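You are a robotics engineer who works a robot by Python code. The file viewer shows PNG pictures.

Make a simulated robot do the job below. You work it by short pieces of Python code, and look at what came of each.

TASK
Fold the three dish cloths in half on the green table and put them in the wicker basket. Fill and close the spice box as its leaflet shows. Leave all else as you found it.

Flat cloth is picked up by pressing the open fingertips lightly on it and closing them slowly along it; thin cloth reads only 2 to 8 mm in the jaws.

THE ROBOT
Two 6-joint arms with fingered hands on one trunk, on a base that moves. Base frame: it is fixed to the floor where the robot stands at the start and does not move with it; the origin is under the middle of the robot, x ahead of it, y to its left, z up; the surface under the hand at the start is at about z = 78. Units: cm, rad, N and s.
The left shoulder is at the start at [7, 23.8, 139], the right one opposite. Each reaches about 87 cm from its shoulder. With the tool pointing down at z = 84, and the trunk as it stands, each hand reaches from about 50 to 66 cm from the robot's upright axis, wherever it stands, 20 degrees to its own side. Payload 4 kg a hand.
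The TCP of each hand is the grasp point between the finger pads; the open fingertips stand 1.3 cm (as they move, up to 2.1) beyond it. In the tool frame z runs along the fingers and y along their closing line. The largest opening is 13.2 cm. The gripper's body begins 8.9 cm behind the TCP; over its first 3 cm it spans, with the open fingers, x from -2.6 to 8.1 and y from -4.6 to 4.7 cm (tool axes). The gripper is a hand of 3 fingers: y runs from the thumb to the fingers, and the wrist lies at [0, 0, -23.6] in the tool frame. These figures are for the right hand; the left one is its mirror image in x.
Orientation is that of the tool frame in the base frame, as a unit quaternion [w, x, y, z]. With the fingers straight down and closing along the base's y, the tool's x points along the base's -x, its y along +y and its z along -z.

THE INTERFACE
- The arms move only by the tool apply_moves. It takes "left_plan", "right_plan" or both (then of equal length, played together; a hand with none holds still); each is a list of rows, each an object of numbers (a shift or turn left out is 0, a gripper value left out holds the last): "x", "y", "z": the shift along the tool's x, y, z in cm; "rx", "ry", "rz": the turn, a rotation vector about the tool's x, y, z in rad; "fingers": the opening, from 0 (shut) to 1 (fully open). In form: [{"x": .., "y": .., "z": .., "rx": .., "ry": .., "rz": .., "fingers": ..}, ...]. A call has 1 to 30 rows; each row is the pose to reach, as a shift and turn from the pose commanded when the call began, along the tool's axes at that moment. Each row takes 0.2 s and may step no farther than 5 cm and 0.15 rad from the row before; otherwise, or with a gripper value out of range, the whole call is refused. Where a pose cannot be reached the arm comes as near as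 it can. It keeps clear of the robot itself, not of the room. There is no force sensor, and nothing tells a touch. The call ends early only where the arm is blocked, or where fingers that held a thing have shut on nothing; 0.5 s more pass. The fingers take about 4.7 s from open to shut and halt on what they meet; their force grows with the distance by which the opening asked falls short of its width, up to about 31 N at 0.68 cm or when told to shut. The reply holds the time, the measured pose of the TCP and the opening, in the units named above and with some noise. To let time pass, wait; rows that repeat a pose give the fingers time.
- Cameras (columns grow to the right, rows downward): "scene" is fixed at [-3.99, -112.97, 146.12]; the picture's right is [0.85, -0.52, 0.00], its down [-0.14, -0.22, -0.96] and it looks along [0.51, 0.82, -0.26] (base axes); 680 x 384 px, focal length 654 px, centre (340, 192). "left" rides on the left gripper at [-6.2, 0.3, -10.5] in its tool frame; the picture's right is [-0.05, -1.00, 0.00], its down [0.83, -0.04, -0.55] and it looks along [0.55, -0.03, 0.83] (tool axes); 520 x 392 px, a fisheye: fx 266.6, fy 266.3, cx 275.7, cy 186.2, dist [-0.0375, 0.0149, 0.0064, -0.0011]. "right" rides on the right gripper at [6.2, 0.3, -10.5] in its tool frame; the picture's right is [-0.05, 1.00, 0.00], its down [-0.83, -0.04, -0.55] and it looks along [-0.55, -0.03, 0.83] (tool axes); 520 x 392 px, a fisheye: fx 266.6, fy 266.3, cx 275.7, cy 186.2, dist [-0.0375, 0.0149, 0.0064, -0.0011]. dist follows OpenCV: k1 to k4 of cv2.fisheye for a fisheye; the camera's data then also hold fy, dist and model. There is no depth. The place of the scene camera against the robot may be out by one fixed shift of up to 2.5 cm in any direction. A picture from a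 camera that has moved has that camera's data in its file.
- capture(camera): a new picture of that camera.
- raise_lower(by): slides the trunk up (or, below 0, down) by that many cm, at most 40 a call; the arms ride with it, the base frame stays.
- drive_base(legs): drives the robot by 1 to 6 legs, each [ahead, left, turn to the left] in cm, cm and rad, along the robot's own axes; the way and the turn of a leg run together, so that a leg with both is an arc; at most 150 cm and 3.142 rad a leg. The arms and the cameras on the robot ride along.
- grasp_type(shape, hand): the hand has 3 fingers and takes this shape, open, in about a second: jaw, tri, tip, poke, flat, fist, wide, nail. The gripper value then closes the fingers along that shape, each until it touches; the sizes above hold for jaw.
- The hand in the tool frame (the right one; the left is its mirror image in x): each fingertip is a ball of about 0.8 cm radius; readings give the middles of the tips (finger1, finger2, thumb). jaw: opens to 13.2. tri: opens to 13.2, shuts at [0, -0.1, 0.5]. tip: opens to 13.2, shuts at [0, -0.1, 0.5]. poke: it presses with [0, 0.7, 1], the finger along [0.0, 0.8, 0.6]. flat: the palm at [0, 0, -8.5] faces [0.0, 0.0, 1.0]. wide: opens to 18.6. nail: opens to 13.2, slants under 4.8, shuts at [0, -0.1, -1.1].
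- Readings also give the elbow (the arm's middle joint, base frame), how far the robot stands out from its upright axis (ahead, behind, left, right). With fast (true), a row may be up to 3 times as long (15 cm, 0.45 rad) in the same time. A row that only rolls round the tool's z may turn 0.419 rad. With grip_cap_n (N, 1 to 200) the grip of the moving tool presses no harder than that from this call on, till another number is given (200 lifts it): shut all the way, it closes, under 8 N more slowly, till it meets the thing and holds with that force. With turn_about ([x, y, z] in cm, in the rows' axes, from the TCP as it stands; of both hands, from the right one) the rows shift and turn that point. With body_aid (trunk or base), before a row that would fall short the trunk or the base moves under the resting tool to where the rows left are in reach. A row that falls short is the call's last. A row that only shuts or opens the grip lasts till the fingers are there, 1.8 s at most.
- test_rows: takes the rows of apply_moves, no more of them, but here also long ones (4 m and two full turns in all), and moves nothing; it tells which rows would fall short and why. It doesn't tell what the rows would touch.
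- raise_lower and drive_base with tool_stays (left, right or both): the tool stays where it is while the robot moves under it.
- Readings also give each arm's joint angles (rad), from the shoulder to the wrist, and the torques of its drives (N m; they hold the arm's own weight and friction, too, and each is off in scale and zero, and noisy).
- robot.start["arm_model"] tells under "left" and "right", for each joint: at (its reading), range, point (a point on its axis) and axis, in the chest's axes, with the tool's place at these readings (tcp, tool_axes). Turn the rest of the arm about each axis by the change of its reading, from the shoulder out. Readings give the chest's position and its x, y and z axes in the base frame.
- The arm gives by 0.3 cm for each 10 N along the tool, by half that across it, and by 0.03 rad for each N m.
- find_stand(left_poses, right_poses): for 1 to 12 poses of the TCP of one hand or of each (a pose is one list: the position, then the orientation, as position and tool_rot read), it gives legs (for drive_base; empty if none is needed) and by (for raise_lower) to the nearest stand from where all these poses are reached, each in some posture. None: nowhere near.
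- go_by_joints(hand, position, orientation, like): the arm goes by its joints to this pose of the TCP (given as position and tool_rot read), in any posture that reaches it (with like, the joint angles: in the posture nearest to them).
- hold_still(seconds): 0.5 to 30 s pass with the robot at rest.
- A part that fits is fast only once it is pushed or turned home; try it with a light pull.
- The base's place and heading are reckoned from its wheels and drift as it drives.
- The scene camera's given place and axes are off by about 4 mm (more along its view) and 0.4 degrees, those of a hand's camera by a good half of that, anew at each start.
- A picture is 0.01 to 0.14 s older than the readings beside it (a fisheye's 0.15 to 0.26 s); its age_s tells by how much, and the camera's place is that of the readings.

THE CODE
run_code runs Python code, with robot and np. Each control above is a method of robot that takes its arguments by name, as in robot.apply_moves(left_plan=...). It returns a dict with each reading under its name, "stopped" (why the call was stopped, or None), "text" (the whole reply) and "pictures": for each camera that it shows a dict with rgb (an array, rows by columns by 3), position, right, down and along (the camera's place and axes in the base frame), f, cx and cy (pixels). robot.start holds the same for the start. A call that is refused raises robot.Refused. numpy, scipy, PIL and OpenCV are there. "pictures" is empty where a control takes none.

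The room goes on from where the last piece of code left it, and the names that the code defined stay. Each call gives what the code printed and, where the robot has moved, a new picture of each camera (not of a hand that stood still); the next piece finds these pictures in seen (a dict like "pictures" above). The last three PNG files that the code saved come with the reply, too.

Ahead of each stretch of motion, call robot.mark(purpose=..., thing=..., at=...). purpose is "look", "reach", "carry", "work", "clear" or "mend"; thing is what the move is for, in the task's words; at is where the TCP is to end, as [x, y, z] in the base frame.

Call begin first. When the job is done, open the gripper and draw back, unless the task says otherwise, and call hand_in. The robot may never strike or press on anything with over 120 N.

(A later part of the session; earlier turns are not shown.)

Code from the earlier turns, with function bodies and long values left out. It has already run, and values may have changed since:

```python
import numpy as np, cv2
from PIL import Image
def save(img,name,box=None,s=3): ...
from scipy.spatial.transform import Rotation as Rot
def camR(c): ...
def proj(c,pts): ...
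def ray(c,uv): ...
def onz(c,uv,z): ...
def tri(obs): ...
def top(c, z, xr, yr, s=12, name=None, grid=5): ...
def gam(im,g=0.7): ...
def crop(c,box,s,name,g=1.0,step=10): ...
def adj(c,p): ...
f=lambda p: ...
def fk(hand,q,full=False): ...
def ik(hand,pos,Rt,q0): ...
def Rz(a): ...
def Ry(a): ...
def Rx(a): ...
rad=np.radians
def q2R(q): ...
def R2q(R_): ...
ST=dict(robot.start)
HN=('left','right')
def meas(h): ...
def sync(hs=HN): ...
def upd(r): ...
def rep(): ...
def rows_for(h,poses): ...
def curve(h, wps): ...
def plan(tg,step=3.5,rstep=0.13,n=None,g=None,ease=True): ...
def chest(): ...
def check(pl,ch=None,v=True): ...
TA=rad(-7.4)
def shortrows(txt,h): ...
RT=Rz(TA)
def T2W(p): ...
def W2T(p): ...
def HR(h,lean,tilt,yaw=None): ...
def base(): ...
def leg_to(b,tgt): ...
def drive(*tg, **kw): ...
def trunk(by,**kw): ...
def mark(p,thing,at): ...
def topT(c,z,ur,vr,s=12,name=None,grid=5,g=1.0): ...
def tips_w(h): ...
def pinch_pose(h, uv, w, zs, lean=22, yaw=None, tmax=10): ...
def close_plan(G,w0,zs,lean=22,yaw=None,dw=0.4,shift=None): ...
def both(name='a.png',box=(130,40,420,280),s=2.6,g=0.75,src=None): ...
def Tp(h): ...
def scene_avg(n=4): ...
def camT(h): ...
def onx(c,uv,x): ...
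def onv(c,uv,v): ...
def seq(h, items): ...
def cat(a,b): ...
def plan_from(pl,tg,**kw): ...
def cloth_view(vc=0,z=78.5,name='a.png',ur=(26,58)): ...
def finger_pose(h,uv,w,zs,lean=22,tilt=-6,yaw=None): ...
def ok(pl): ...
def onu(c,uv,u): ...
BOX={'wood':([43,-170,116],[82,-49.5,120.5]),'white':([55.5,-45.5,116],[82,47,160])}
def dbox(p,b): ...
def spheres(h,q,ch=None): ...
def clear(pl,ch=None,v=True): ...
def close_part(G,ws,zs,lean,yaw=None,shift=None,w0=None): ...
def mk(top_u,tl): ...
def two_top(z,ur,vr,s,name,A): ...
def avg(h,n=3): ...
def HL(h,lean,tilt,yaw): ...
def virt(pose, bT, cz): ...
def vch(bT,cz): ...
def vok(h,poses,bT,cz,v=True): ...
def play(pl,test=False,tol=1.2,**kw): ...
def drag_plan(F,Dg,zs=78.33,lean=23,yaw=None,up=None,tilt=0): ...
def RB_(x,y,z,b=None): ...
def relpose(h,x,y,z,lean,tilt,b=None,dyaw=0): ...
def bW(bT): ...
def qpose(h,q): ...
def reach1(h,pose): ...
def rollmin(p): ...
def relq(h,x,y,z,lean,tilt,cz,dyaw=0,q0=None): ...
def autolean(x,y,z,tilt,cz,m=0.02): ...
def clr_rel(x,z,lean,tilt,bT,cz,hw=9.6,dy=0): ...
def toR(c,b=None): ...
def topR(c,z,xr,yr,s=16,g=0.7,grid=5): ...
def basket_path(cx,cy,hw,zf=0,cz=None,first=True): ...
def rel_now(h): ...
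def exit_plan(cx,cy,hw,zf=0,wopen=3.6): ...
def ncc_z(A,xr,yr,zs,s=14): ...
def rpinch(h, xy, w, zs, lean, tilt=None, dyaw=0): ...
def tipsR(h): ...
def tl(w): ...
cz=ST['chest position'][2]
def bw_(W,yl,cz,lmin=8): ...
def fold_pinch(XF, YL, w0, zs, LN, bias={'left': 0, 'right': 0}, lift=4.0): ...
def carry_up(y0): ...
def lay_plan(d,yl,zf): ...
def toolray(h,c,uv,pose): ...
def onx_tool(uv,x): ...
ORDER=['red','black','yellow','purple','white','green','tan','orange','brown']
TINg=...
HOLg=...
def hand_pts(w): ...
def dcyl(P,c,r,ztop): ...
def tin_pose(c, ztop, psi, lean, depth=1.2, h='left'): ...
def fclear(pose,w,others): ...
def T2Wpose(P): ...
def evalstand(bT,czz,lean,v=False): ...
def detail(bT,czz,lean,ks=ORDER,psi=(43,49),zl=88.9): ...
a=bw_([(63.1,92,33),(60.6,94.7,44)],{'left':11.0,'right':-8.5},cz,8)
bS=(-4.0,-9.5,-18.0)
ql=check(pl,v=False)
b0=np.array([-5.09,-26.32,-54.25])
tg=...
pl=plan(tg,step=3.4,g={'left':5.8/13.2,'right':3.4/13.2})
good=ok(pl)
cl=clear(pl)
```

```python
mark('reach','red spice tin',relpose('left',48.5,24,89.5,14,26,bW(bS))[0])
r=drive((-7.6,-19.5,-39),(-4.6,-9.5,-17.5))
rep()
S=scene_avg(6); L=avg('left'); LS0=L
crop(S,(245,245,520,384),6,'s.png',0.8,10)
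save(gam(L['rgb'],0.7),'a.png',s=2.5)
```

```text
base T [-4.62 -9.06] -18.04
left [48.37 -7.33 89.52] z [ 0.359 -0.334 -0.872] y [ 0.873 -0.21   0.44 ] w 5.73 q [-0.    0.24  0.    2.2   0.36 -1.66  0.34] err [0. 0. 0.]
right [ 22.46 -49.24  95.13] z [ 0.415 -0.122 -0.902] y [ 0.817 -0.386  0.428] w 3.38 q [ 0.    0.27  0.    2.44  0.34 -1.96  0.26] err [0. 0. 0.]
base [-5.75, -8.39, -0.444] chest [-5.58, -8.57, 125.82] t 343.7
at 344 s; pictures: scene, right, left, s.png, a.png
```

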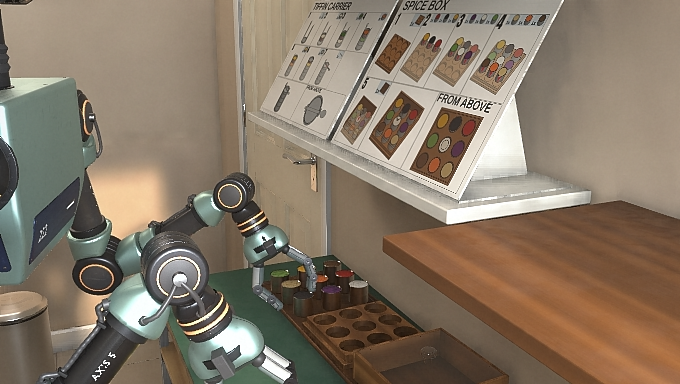

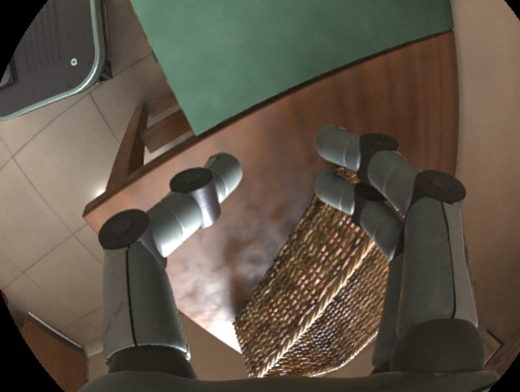

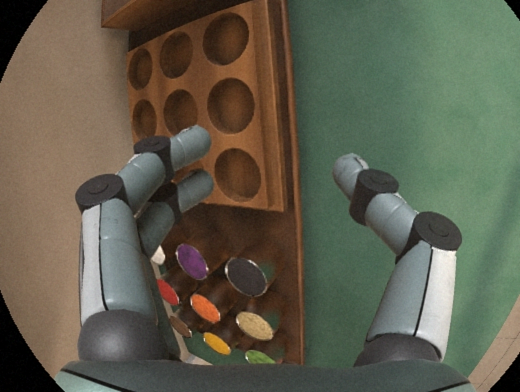

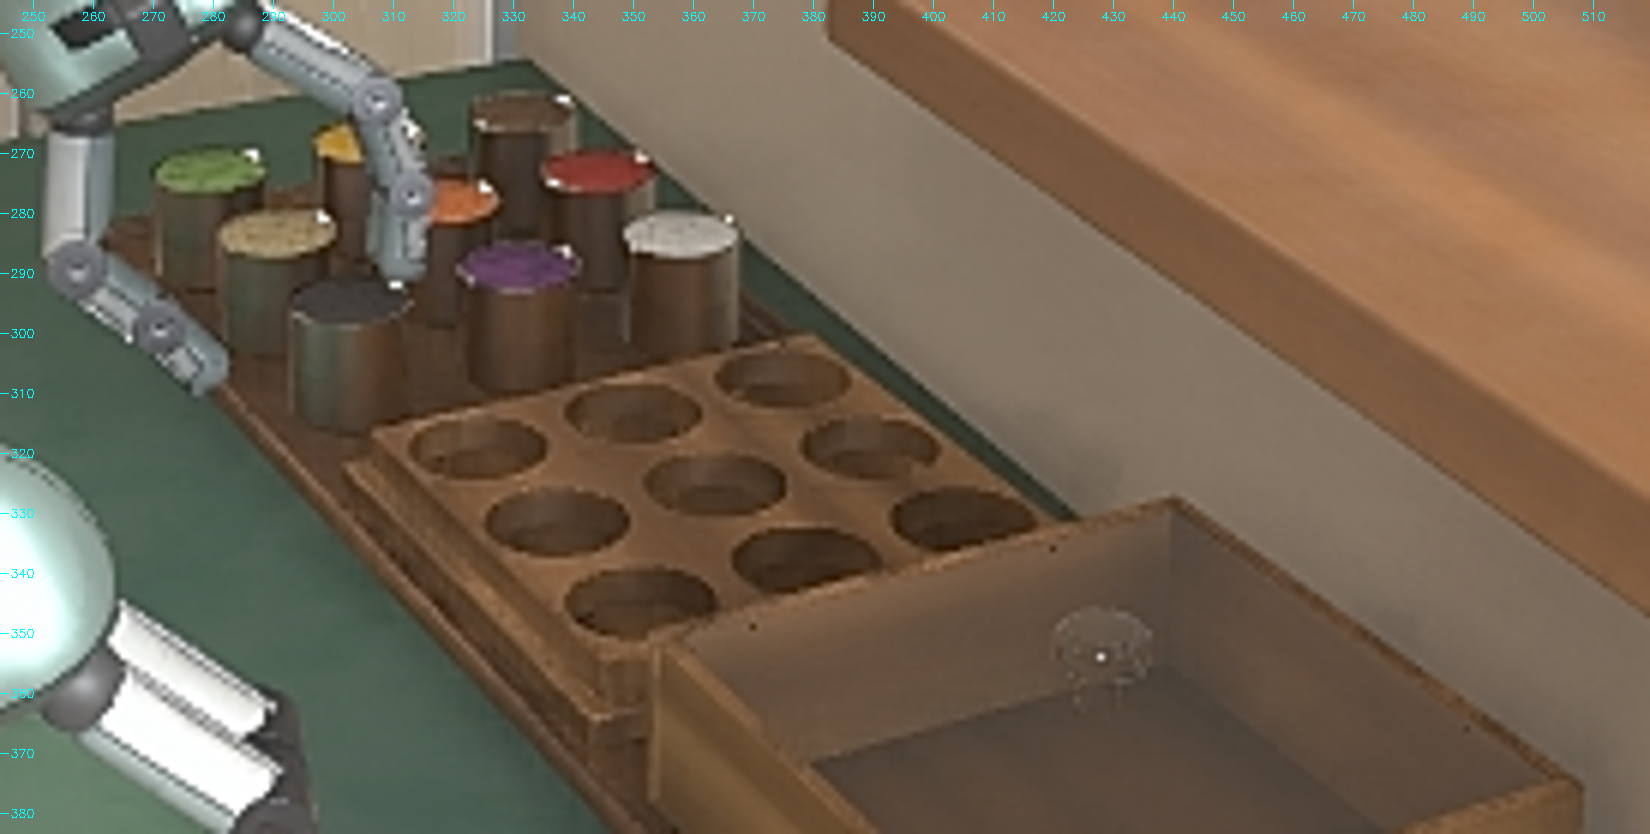

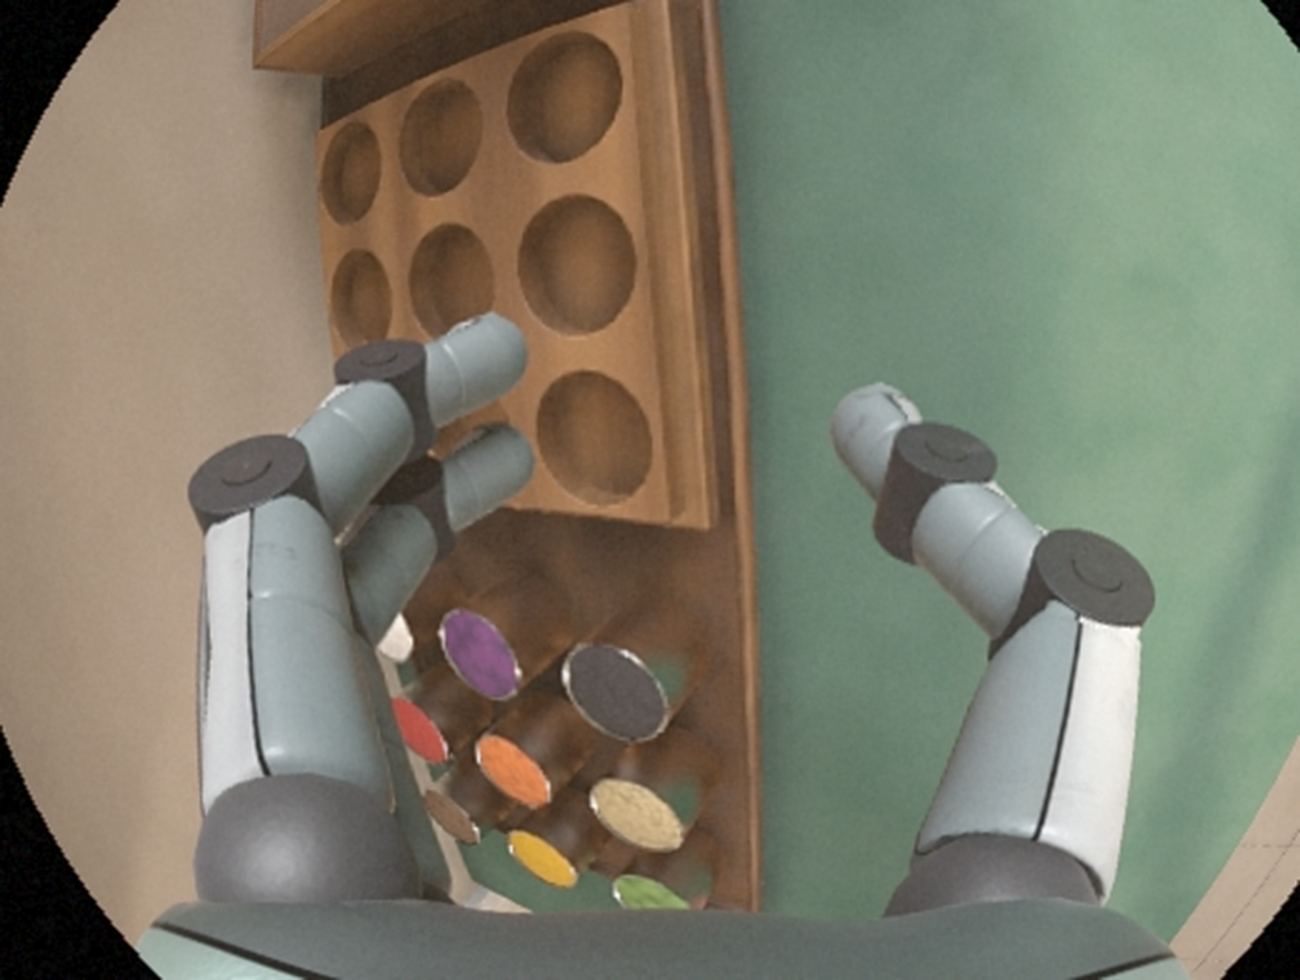

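```python
Image.fromarray(np.hstack([topT(L,81.0,(50,78),(-16,10),30,None,2,0.7),topT(L,83.5,(50,78),(6,32),30,None,2,0.7)])).save('a.png')
Image.fromarray(np.hstack([topT(S,81.0,(50,78),(-16,10),30,None,2,0.7),topT(S,83.5,(50,78),(6,32),30,None,2,0.7)])).save('b.png')
crop(S,(320,0,570,210),6,'s.png',1.0,0); print(Tp('left'))
```

```text
[48.91120585 -1.03910661 89.52      ]
at 344 s; pictures: a.png, b.png, s.png
```

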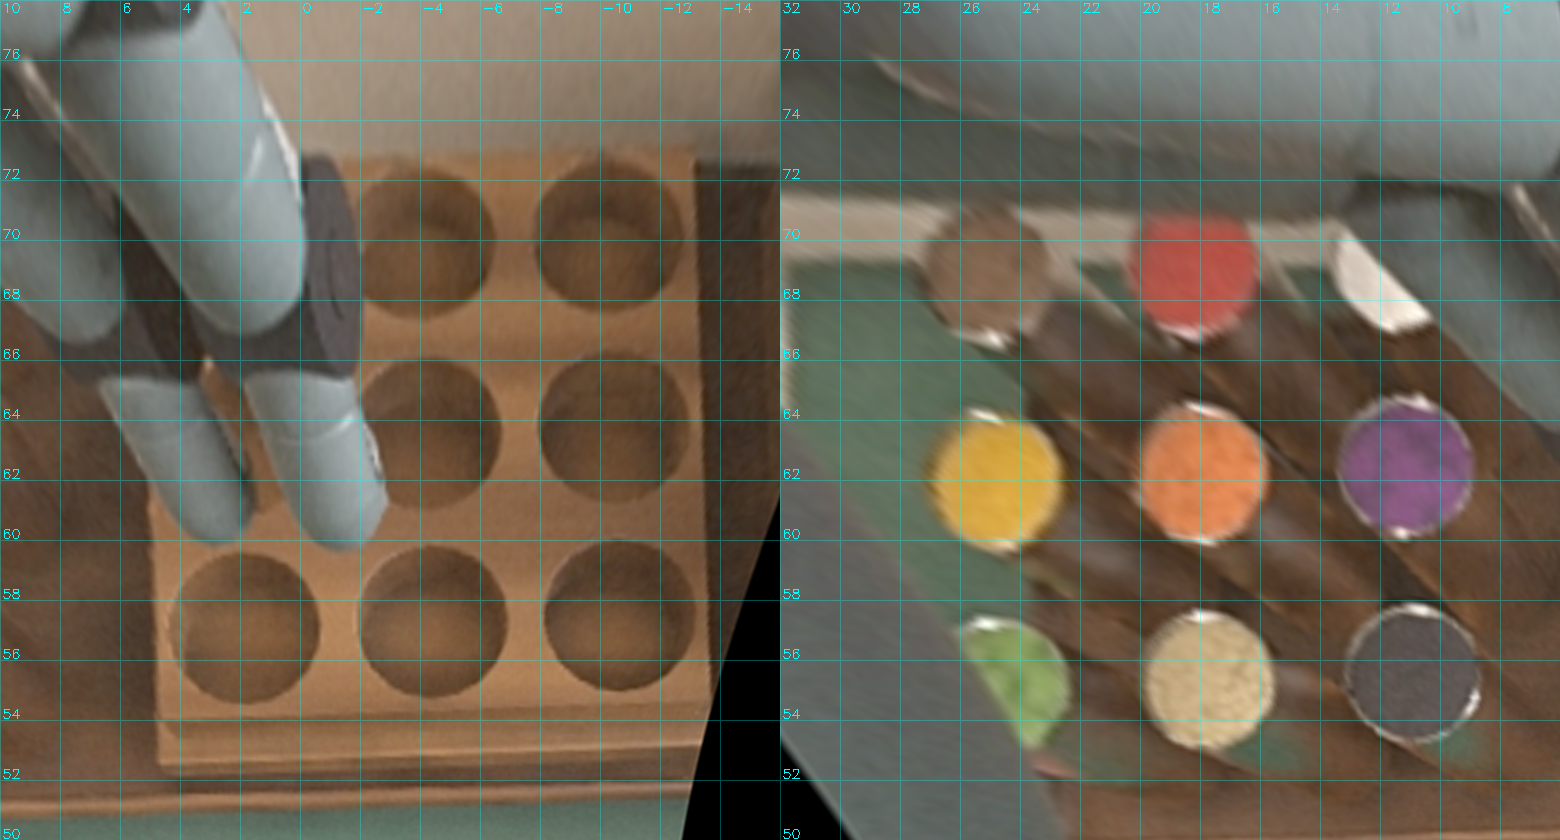

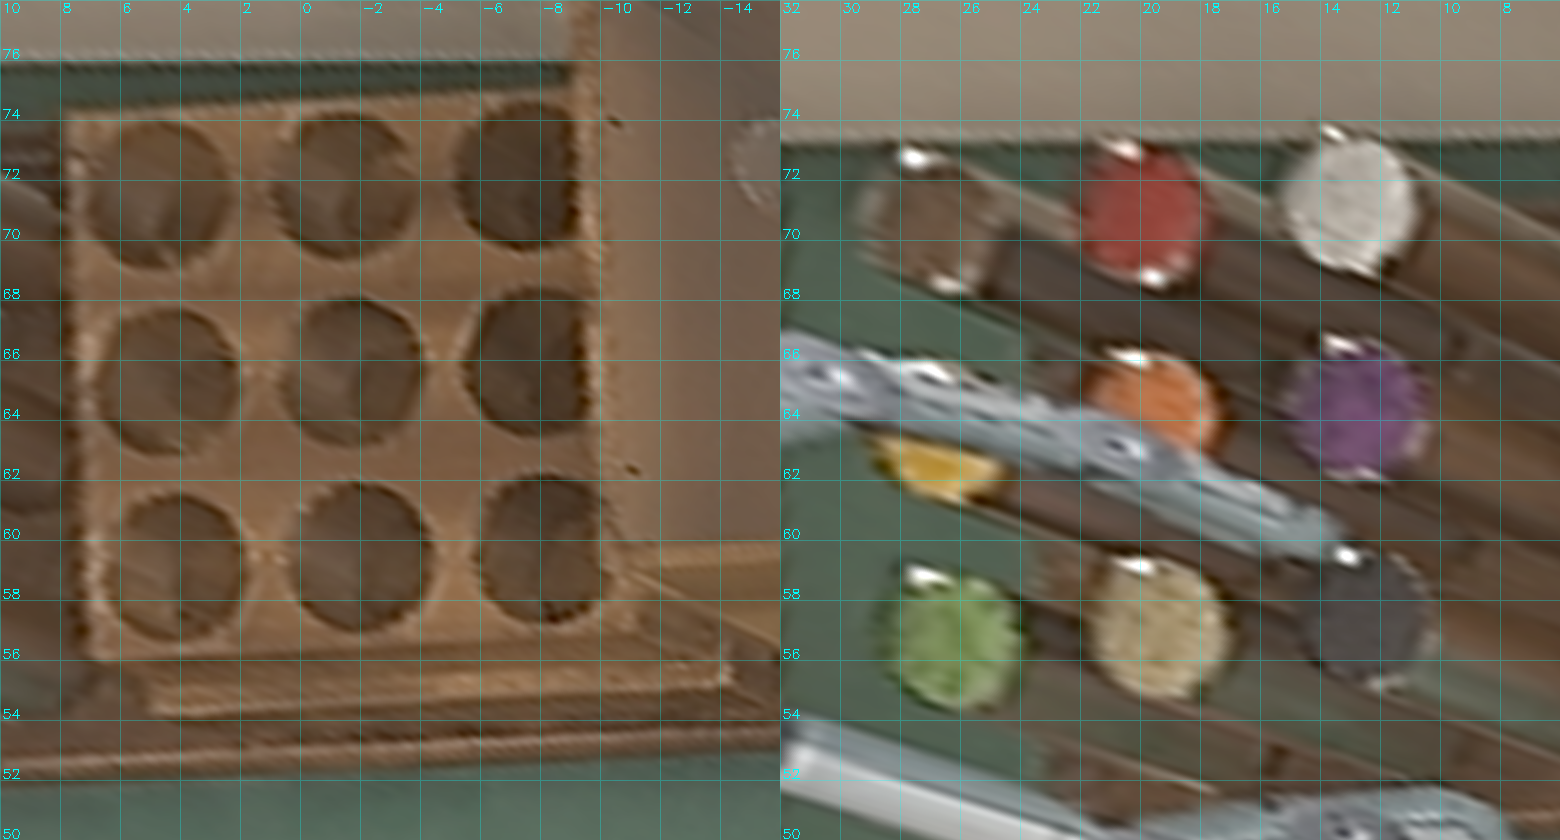

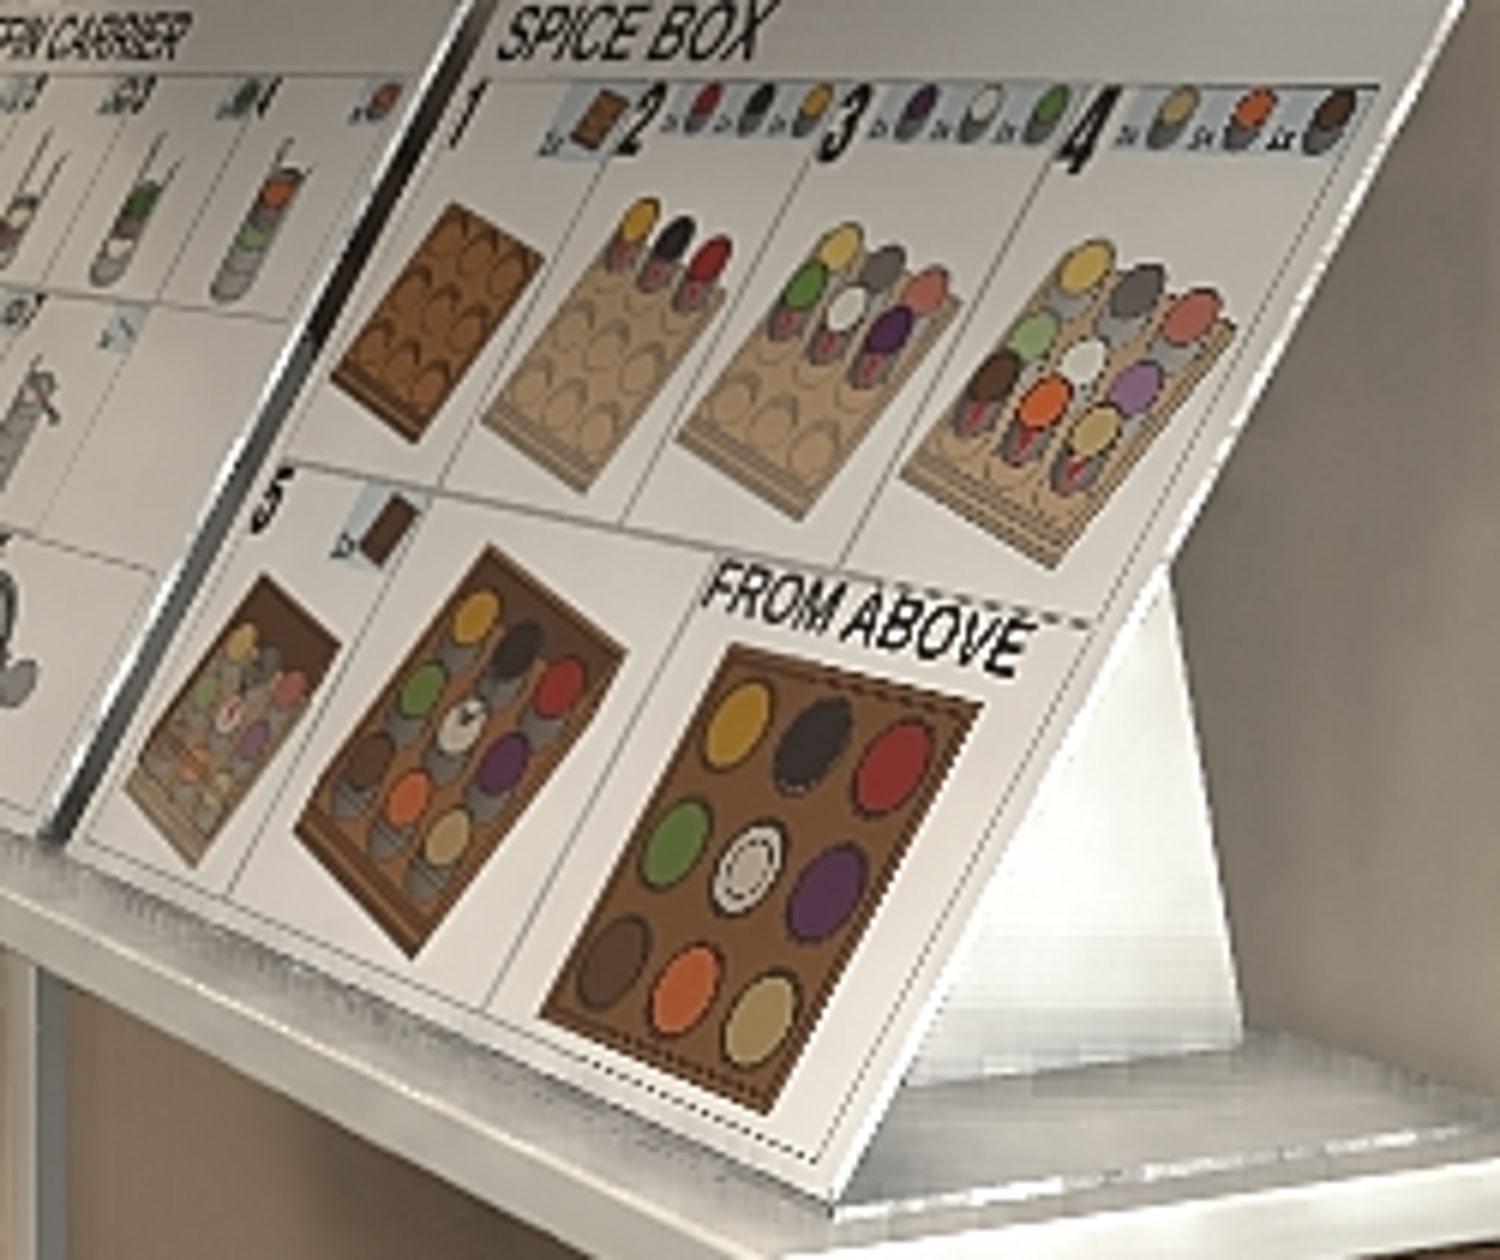

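```python
BOX['white']=([53.5,-48.5,117.5],[82,47,160]); BOX['wood']=([41.2,-170,117],[82,-52.3,121])
a3=rad(1.9); eu=np.array([np.cos(a3),np.sin(a3)]); ev=np.array([-np.sin(a3),np.cos(a3)])
TIN={k:np.array([62.25,17.9])+6.87*((r-1)*eu-(c-1)*ev) for k,(r,c) in TINg.items()}
HOL={k:np.array([63.55,-4.2])+6.25*((r-1)*eu-(c-1)*ev) for k,(r,c) in HOLg.items()}
LEAN=13; PSI0=42; PSI1=48
def TP(c,ztop,psi,lean=None,depth=1.3): return T2Wpose(tin_pose(c,ztop,psi,LEAN if lean is None else lean,depth))
tg={'left':[(T2W([57,6,88.3]),HR('left',14,12,TA+rad(15))),TP(TIN['red'],88.3,PSI0)]}
pl=plan(tg,step=3.0,g=5.8/13.2)
good=ok(pl); cl=clear(pl); print(len(pl['left']))
if good and cl>1.2:
    mark('reach','red spice tin',pl['left'][-1][0])
    r=play(pl); rep()
    L=avg('left'); LS1=L
    save(gam(L['rgb'],0.7),'a.png',s=2.5)
    Image.fromarray(topT(L,83.5,(50,78),(4,32),32,None,2,0.7)).save('b.png')
    print(ST['left_fingertips'])
```

```text
left 12 worst [0.002 0.   ] min [ 0.04  0.28  0.    0.95  0.39 -1.73  0.4 ] max [ 0.74  0.55  0.    2.14  0.61 -1.6   0.77]
{('left', 'white'): 2.3}
12
left [70.81  9.11 87.48] z [ 0.125 -0.189 -0.974] y [ 0.823  0.567 -0.004] w 5.73 q [ 0.72  0.56  0.    0.97  0.58 -1.61  0.76] err [-0.01 -0.05  0.04]
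right [ 22.46 -49.25  95.1 ] z [ 0.414 -0.121 -0.902] y [ 0.817 -0.387  0.427] w 3.38 q [ 0.    0.28  0.    2.44  0.34 -1.96  0.26] err [ 0.   -0.01 -0.03]
base [-5.74, -8.38, -0.444] chest [-5.49, -8.63, 125.82] t 346.6
[[-1.15, 3.78, 0.49], [1.2, 3.75, 0.52], [0.03, -3.81, 0.44]]
at 347 s; pictures: scene, left, a.png, b.png
```

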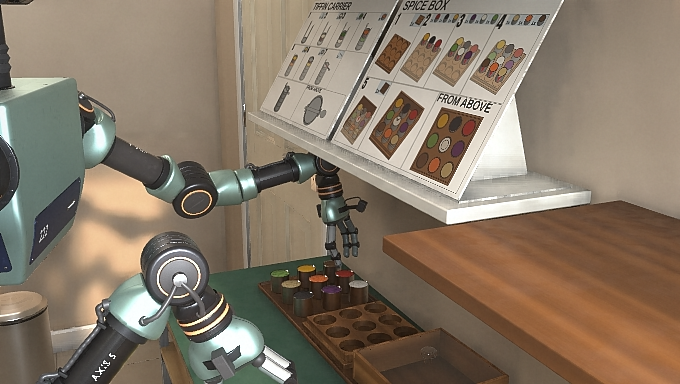

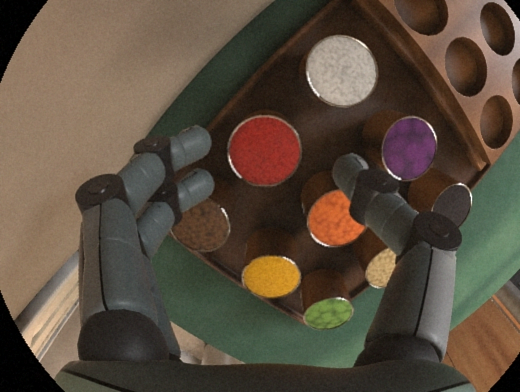

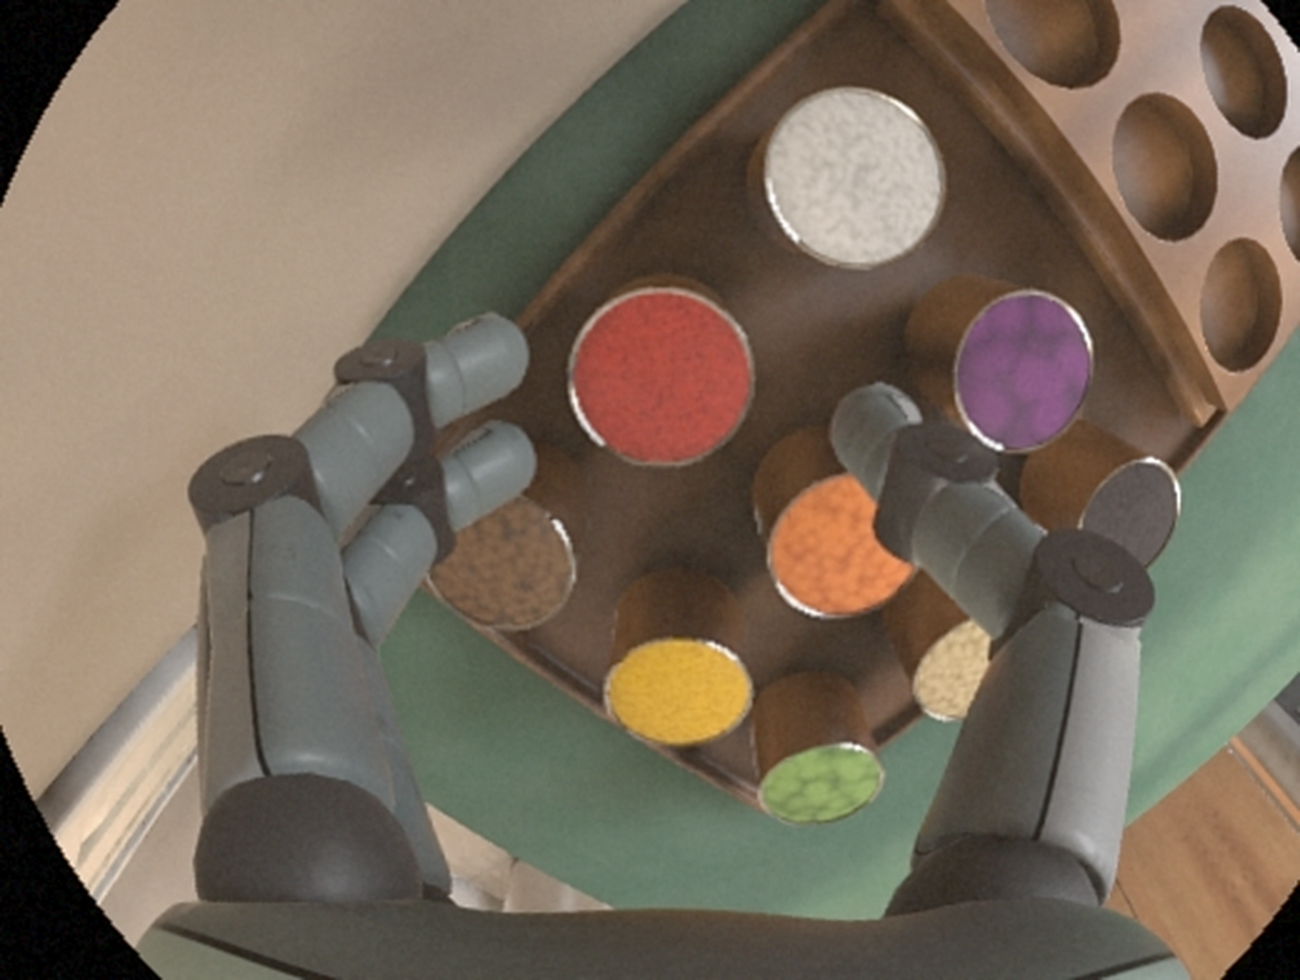

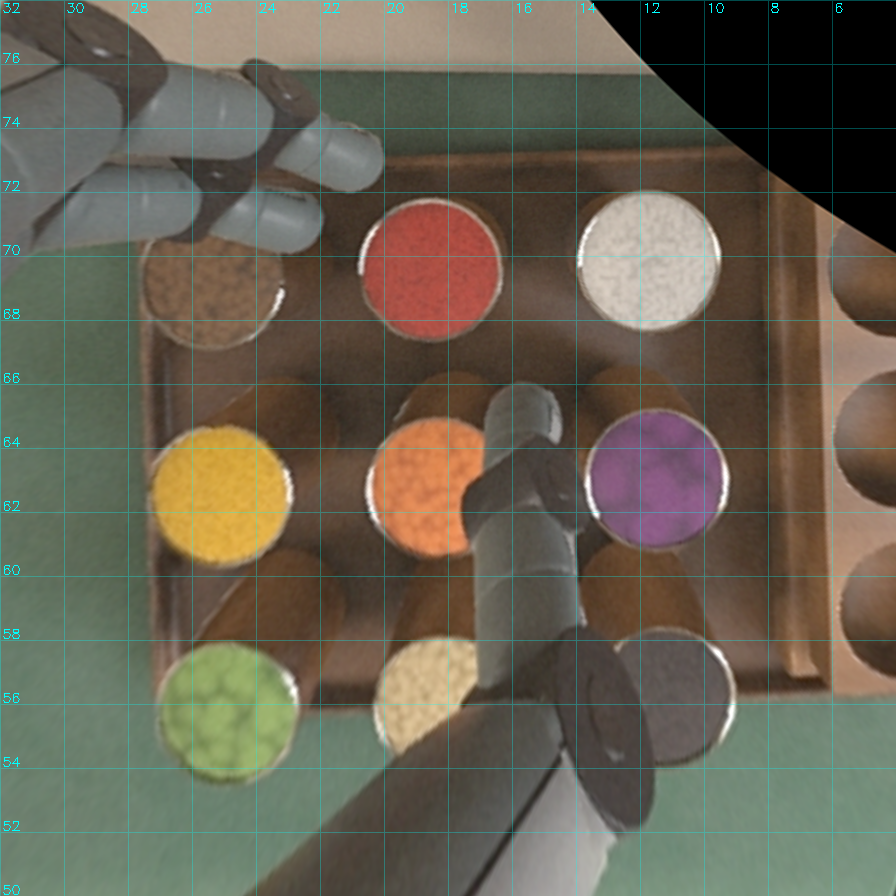

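```python
from scipy.optimize import least_squares
from scipy.ndimage import map_coordinates, gaussian_filter1d
def sampleT(c,P):
    uv=proj(c,P@RT.T); im=c['rgb'].astype(float)
    return np.stack([map_coordinates(im[...,k],[uv[...,1],uv[...,0]],order=1,mode='constant',cval=np.nan) for k in range(3)],-1),uv
def fit_circle(xy,r0=None,tol=0.07,it=300,rr=(1.9,2.7)):
    best=None; rng=np.random.default_rng(0)
    for _ in range(it):
        i=rng.choice(len(xy),3,replace=False); A_=np.c_[2*xy[i],np.ones(3)]
        try: s=np.linalg.solve(A_,(xy[i]**2).sum(1))
        except Exception: continue
        r=np.sqrt(max(s[2]+s[0]**2+s[1]**2,0))
        if not rr[0]<r<rr[1]: continue
        m=np.abs(np.linalg.norm(xy-s[:2],axis=1)-r)<tol
        if best is None or m.sum()>best.sum(): best=m
    if best is None: return None
    s=np.linalg.lstsq(np.c_[2*xy[best],np.ones(best.sum())],(xy[best]**2).sum(1),rcond=None)[0]
    return s[:2],np.sqrt(s[2]+s[0]**2+s[1]**2),best
def edge_pts(c,cen,z,kind,r=(1.2,3.3),n=90):
    th=np.linspace(0,2*np.pi,n,endpoint=False); rs=np.arange(r[0],r[1],0.03)
    P=np.stack([cen[0]+np.outer(np.cos(th),rs),cen[1]+np.outer(np.sin(th),rs),np.full((n,len(rs)),z)],-1)
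    col,uv=sampleT(c,P); pts=[]; px=[]
    if kind=='tin':
        ref=np.nanmedian(col[:,:8].reshape(-1,3),0); d=np.linalg.norm(col-ref,axis=-1)
        g=gaussian_filter1d(np.minimum(d,70),2,axis=1,order=1)
    else:
        g=gaussian_filter1d(np.log(col.sum(-1)+10),2,axis=1,order=1)
    for i in range(n):
        if np.isnan(g[i]).any(): continue
        j=int(np.argmax(g[i]))
        if 1<j<len(rs)-2: pts.append(P[i,j,:2]); px.append(uv[i,j])
    return np.array(pts),np.array(px)
def find(c,cen,z,kind):
    out=None
    for rng_ in ((1.2,3.3),(1.7,2.8) if kind=='tin' else (2.1,2.9)):
        pts,px=edge_pts(c,cen,z,kind,rng_)
        if len(pts)<20: return out
        f=fit_circle(pts,rr=(1.9,2.4) if kind=='tin' else (2.3,2.7))
        if f is None: return out
        cen=f[0]; out=(f[0],f[1],px[f[2]])
    return out
OBS=[]
for nm,c in (('v0',LS0),('v1',LS1)):
    for kind,D,z in (('tin',TIN,83.3),('hole',HOL,81.0)):
        for k in ORDER:
            f=find(c,D[k],z,kind)
            if f and len(f[2])>=36:
                OBS.append((nm,c,kind,k,f[2])); print(nm,kind,k,f[0].round(2),round(f[1],2),len(f[2]))
```

```text
v0 tin black [55.65 11.08] 2.09 72
v0 tin yellow [62.08 25.03] 2.1 58
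v0 tin purple [62.62 11.32] 2.34 52
v0 tin white [69.48 11.55] 2.31 37
v0 tin green [55.3  24.91] 2.23 37
v0 tin tan [55.38 17.9 ] 2.08 72
v0 tin orange [62.36 18.15] 2.09 67
v0 tin brown [69.37 25.49] 2.1 40
v0 hole red [ 70.11 -10.25] 2.5 82
v0 hole black [69.88 -3.98] 2.49 71
v0 hole purple [ 63.78 -10.45] 2.52 89
v0 hole white [63.56 -4.18] 2.51 70
v0 hole tan [ 57.5  -10.66] 2.51 90
v0 hole orange [57.28 -4.4 ] 2.5 90
v0 hole brown [57.06  1.87] 2.51 88
v1 tin red [69.52 18.58] 2.13 89
v1 tin black [55.91 11.3 ] 2.2 62
v1 tin yellow [62.41 25.22] 2.08 89
v1 tin purple [62.93 11.57] 2.19 52
v1 tin white [69.8 11.7] 2.1 81
v1 tin green [55.61 25.04] 2.09 55
v1 tin tan [55.89 18.23] 2.14 36
v1 tin orange [62.67 18.32] 2.1 63
v1 tin brown [69.13 25.64] 2.15 37
v1 hole yellow [69.3  2.1] 2.5 50
v1 hole white [63.32 -4.32] 2.49 80
v1 hole green [63.09  1.89] 2.5 90
v1 hole brown [56.89  1.68] 2.49 90
at 347 s; pictures: none, as the robot has not moved
```

```python
MOUNT_R=np.array([[-0.05,-1.0,0.0],[0.83,-0.04,-0.55],[0.55,-0.03,0.83]])
def camfix(c,x):
    # x: small turn and shift of the camera on its mount, in the camera's own axes
    M=np.array([c['right'],c['down'],c['along']],float); d=dict(c)
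    d['position']=np.array(c['position'])+x[3:6]@M
    M2=Rot.from_rotvec(x[:3]).as_matrix()@M
    d['right'],d['down'],d['along']=M2
    return d
CEN=[]   # (camera, kind, name, pixel of the centre, weight)
def add_view(c,tins,holes,zt,zh,minn=48,v=True):
    for kind,ks,D,z in (('tin',tins,TIN,zt),('hole',holes,HOL,zh)):
        for k in ks:
            f=find(c,D[k],z,kind)
            if f and len(f[2])>=minn and (2.05<f[1]<2.22 if kind=='tin' else 2.44<f[1]<2.56):
                CEN.append((c,kind,k,proj(c,T2W([*f[0],z])),len(f[2])/90))
add_view(LS0,ORDER,ORDER,83.3,81.0); add_view(LS1,ORDER,ORDER,83.3,81.0)
def holes_from(b):
    e1=np.array([np.cos(b[2]),np.sin(b[2])]); e2=np.array([-e1[1],e1[0]])
    return {k:b[:2]+b[3]*((r-1)*e1-(c-1)*e2) for k,(r,c) in HOLg.items()}
def bundle(v=True):
    def res(x):
        H=holes_from(x[8:12]); Tn={k:x[12+2*i:14+2*i] for i,k in enumerate(ORDER)}; out=[]
        for c,kind,k,px,w in CEN:
            P=[*Tn[k],x[6]] if kind=='tin' else [*H[k],x[7]]
            out+=list((proj(camfix(c,x[:6]),T2W(P))-px)*w/0.6)
        out+=list(x[:3]/0.004)+list(x[3:6]/0.22)
        out+=list((x[12:]-np.concatenate([TIN[k] for k in ORDER]))/3)
        return np.array(out)
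    x0=np.r_[np.zeros(6),83.3,81,63.55,-4.2,a3,6.25,np.concatenate([TIN[k] for k in ORDER])]
    s=least_squares(res,x0,loss='soft_l1'); x=s.x
    sd=np.sqrt(np.diag(np.linalg.inv(s.jac.T@s.jac)))
    if v:
        print('cam',x[:3].round(4),x[3:6].round(2),'sd',sd[:6].round(3)); print('ztin',x[6].round(2),'zblock',x[7].round(2),sd[6:8].round(2),'block',x[8:10].round(2),np.degrees(x[10]).round(2),x[11].round(3),sd[8:10].round(2),'rms',np.sqrt(np.mean(s.fun[:2*len(CEN)]**2)).round(2))
        print({k:x[12+2*i:14+2*i].round(2).tolist() for i,k in enumerate(ORDER)})
    return x
xB=bundle()
# fingertip check in the hand picture
pL,RL=meas('left'); im=crop(LS1,(150,110,400,220),6,'tmp.png',0.7,0).copy()
for col,cc in (((255,0,0),LS1),((0,255,0),camfix(LS1,xB[:6]))):
    for t in np.array([[-1.2,3.72,.5],[1.2,3.72,.5],[0,-3.8,.42]]):
        P=pL+RL@t; d=P-cc['position']; d/=np.linalg.norm(d); a=np.cross(d,[0,0,1]); a/=np.linalg.norm(a); b_=np.cross(d,a)
        th=np.linspace(0,2*np.pi,60); uv=proj(cc,P+0.8*(np.outer(np.cos(th),a)+np.outer(np.sin(th),b_)))
        for q in uv: cv2.circle(im,(int((q[0]-150+.5)*6),int((q[1]-110+.5)*6)),1,col,-1)
Image.fromarray(im).save('tmp.png')
```

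```text
cam [ 0.0003 -0.0013 -0.0016] [-0.01  0.01  0.02] sd [0.003 0.003 0.003 0.148 0.214 0.206]
ztin 83.13 zblock 81.16 [0.21 0.2 ] block [63.33 -4.18] 1.92 6.195 [0.19 0.24] rms 0.18
{'red': [69.48, 18.61], 'black': [55.74, 11.25], 'yellow': [62.3, 25.33], 'purple': [62.8, 11.53], 'white': [69.75, 11.66], 'green': [55.42, 25.16], 'tan': [55.5, 18.12], 'orange': [62.55, 18.36], 'brown': [68.89, 24.99]}
at 347 s; pictures: tmp.png
```

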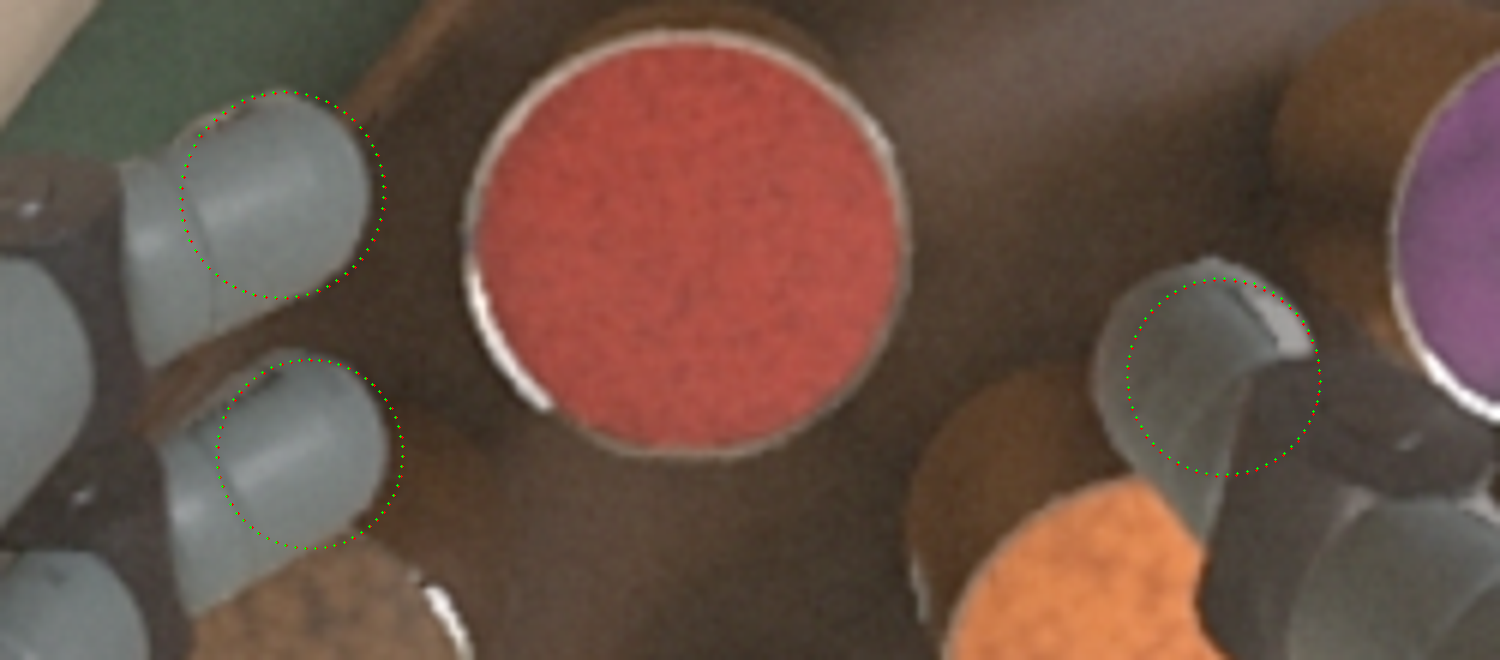

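```python
TIPOBS=[]
for t,off in zip(np.array([[-1.2,3.72,.5],[1.2,3.72,.5],[0,-3.8,.42]]),[(-2.4,-0.3),(-2.5,-1.2),(-3.3,-1.2)]):
    P=pL+RL@t; TIPOBS.append((LS1,P,proj(LS1,P)+off))
def bundle(v=True):
    def res(x):
        H=holes_from(x[8:12]); Tn={k:x[12+2*i:14+2*i] for i,k in enumerate(ORDER)}; out=[]
        for c,kind,k,px,w in CEN:
            P=[*Tn[k],x[6]] if kind=='tin' else [*H[k],x[7]]
            out+=list((proj(camfix(c,x[:6]),T2W(P))-px)*w/0.5)
        for c,P,px in TIPOBS: out+=list((proj(camfix(c,x[:6]),P)-px)/1.0)
        out+=list(x[:3]/0.004)+list(x[3:6]/0.22)
        out+=list((x[12:]-np.concatenate([TIN[k] for k in ORDER]))/3)
        return np.array(out)
    x0=np.r_[np.zeros(6),83.3,81,63.55,-4.2,a3,6.25,np.concatenate([TIN[k] for k in ORDER])]
    s=least_squares(res,x0,loss='soft_l1'); x=s.x
    sd=np.sqrt(np.diag(np.linalg.inv(s.jac.T@s.jac)))
    if v:
        print('cam',x[:3].round(4),x[3:6].round(2),'sd',sd[:6].round(3)); print('ztin',x[6].round(2),'zblock',x[7].round(2),sd[6:8].round(2),'block',x[8:10].round(2),np.degrees(x[10]).round(2),x[11].round(3),sd[8:10].round(2),'rms',np.sqrt(np.mean(s.fun[:2*len(CEN)]**2)).round(2))
        print({k:x[12+2*i:14+2*i].round(2).tolist() for i,k in enumerate(ORDER)})
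    return x
TIN['brown']=np.array([69.2,25.52])
xB=bundle()
HOL=holes_from(xB[8:12]); TIN={k:xB[12+2*i:14+2*i].copy() for i,k in enumerate(ORDER)}; ZT,ZB=xB[6],xB[7]
def overlay(c,box,s,circles,g=0.6):
    im=crop(c,box,s,'tmp.png',g,0).copy(); th=np.linspace(0,2*np.pi,48,endpoint=False)
    for cen,z,r,col in circles:
        uv=proj(c,np.c_[cen[0]+r*np.cos(th),cen[1]+r*np.sin(th),np.full(48,z)]@RT.T)
        for q in uv: cv2.circle(im,(int((q[0]-box[0]+.5)*s),int((q[1]-box[1]+.5)*s)),1,col,-1)
    return im
c1=camfix(LS1,xB[:6]); c0=camfix(LS0,xB[:6])
cs=[(HOL[k],ZB-d,2.5,col) for k in ORDER for d,col in((0,(0,255,0)),(1.0,(255,0,0)),(1.5,(0,160,255)))]
a=overlay(c1,(385,0,520,160),6,cs); b=overlay(c0,(120,0,290,160),6,cs)
Image.fromarray(np.hstack([a,b])).save('a.png')
Image.fromarray(overlay(c1,(160,20,500,340),4,[(TIN[k],z,2.22,col) for k in ORDER for z,col in((ZT,(0,255,0)),(78.8,(0,160,255)))],0.55)).save('tmp.png')
```

```text
cam [ 0.0002  0.001  -0.005 ] [ 0.14  0.05 -0.02] sd [0.003 0.002 0.003 0.053 0.048 0.1  ]
ztin 83.19 zblock 81.21 [0.1  0.08] block [63.15 -4.18] 1.67 6.179 [0.08 0.07] rms 0.22
{'red': [69.38, 18.54], 'black': [55.63, 11.24], 'yellow': [62.23, 25.28], 'purple': [62.69, 11.5], 'white': [69.63, 11.59], 'green': [55.36, 25.13], 'tan': [55.42, 18.09], 'orange': [62.45, 18.32], 'brown': [69.2, 25.52]}
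at 347 s; pictures: a.png, tmp.png
```

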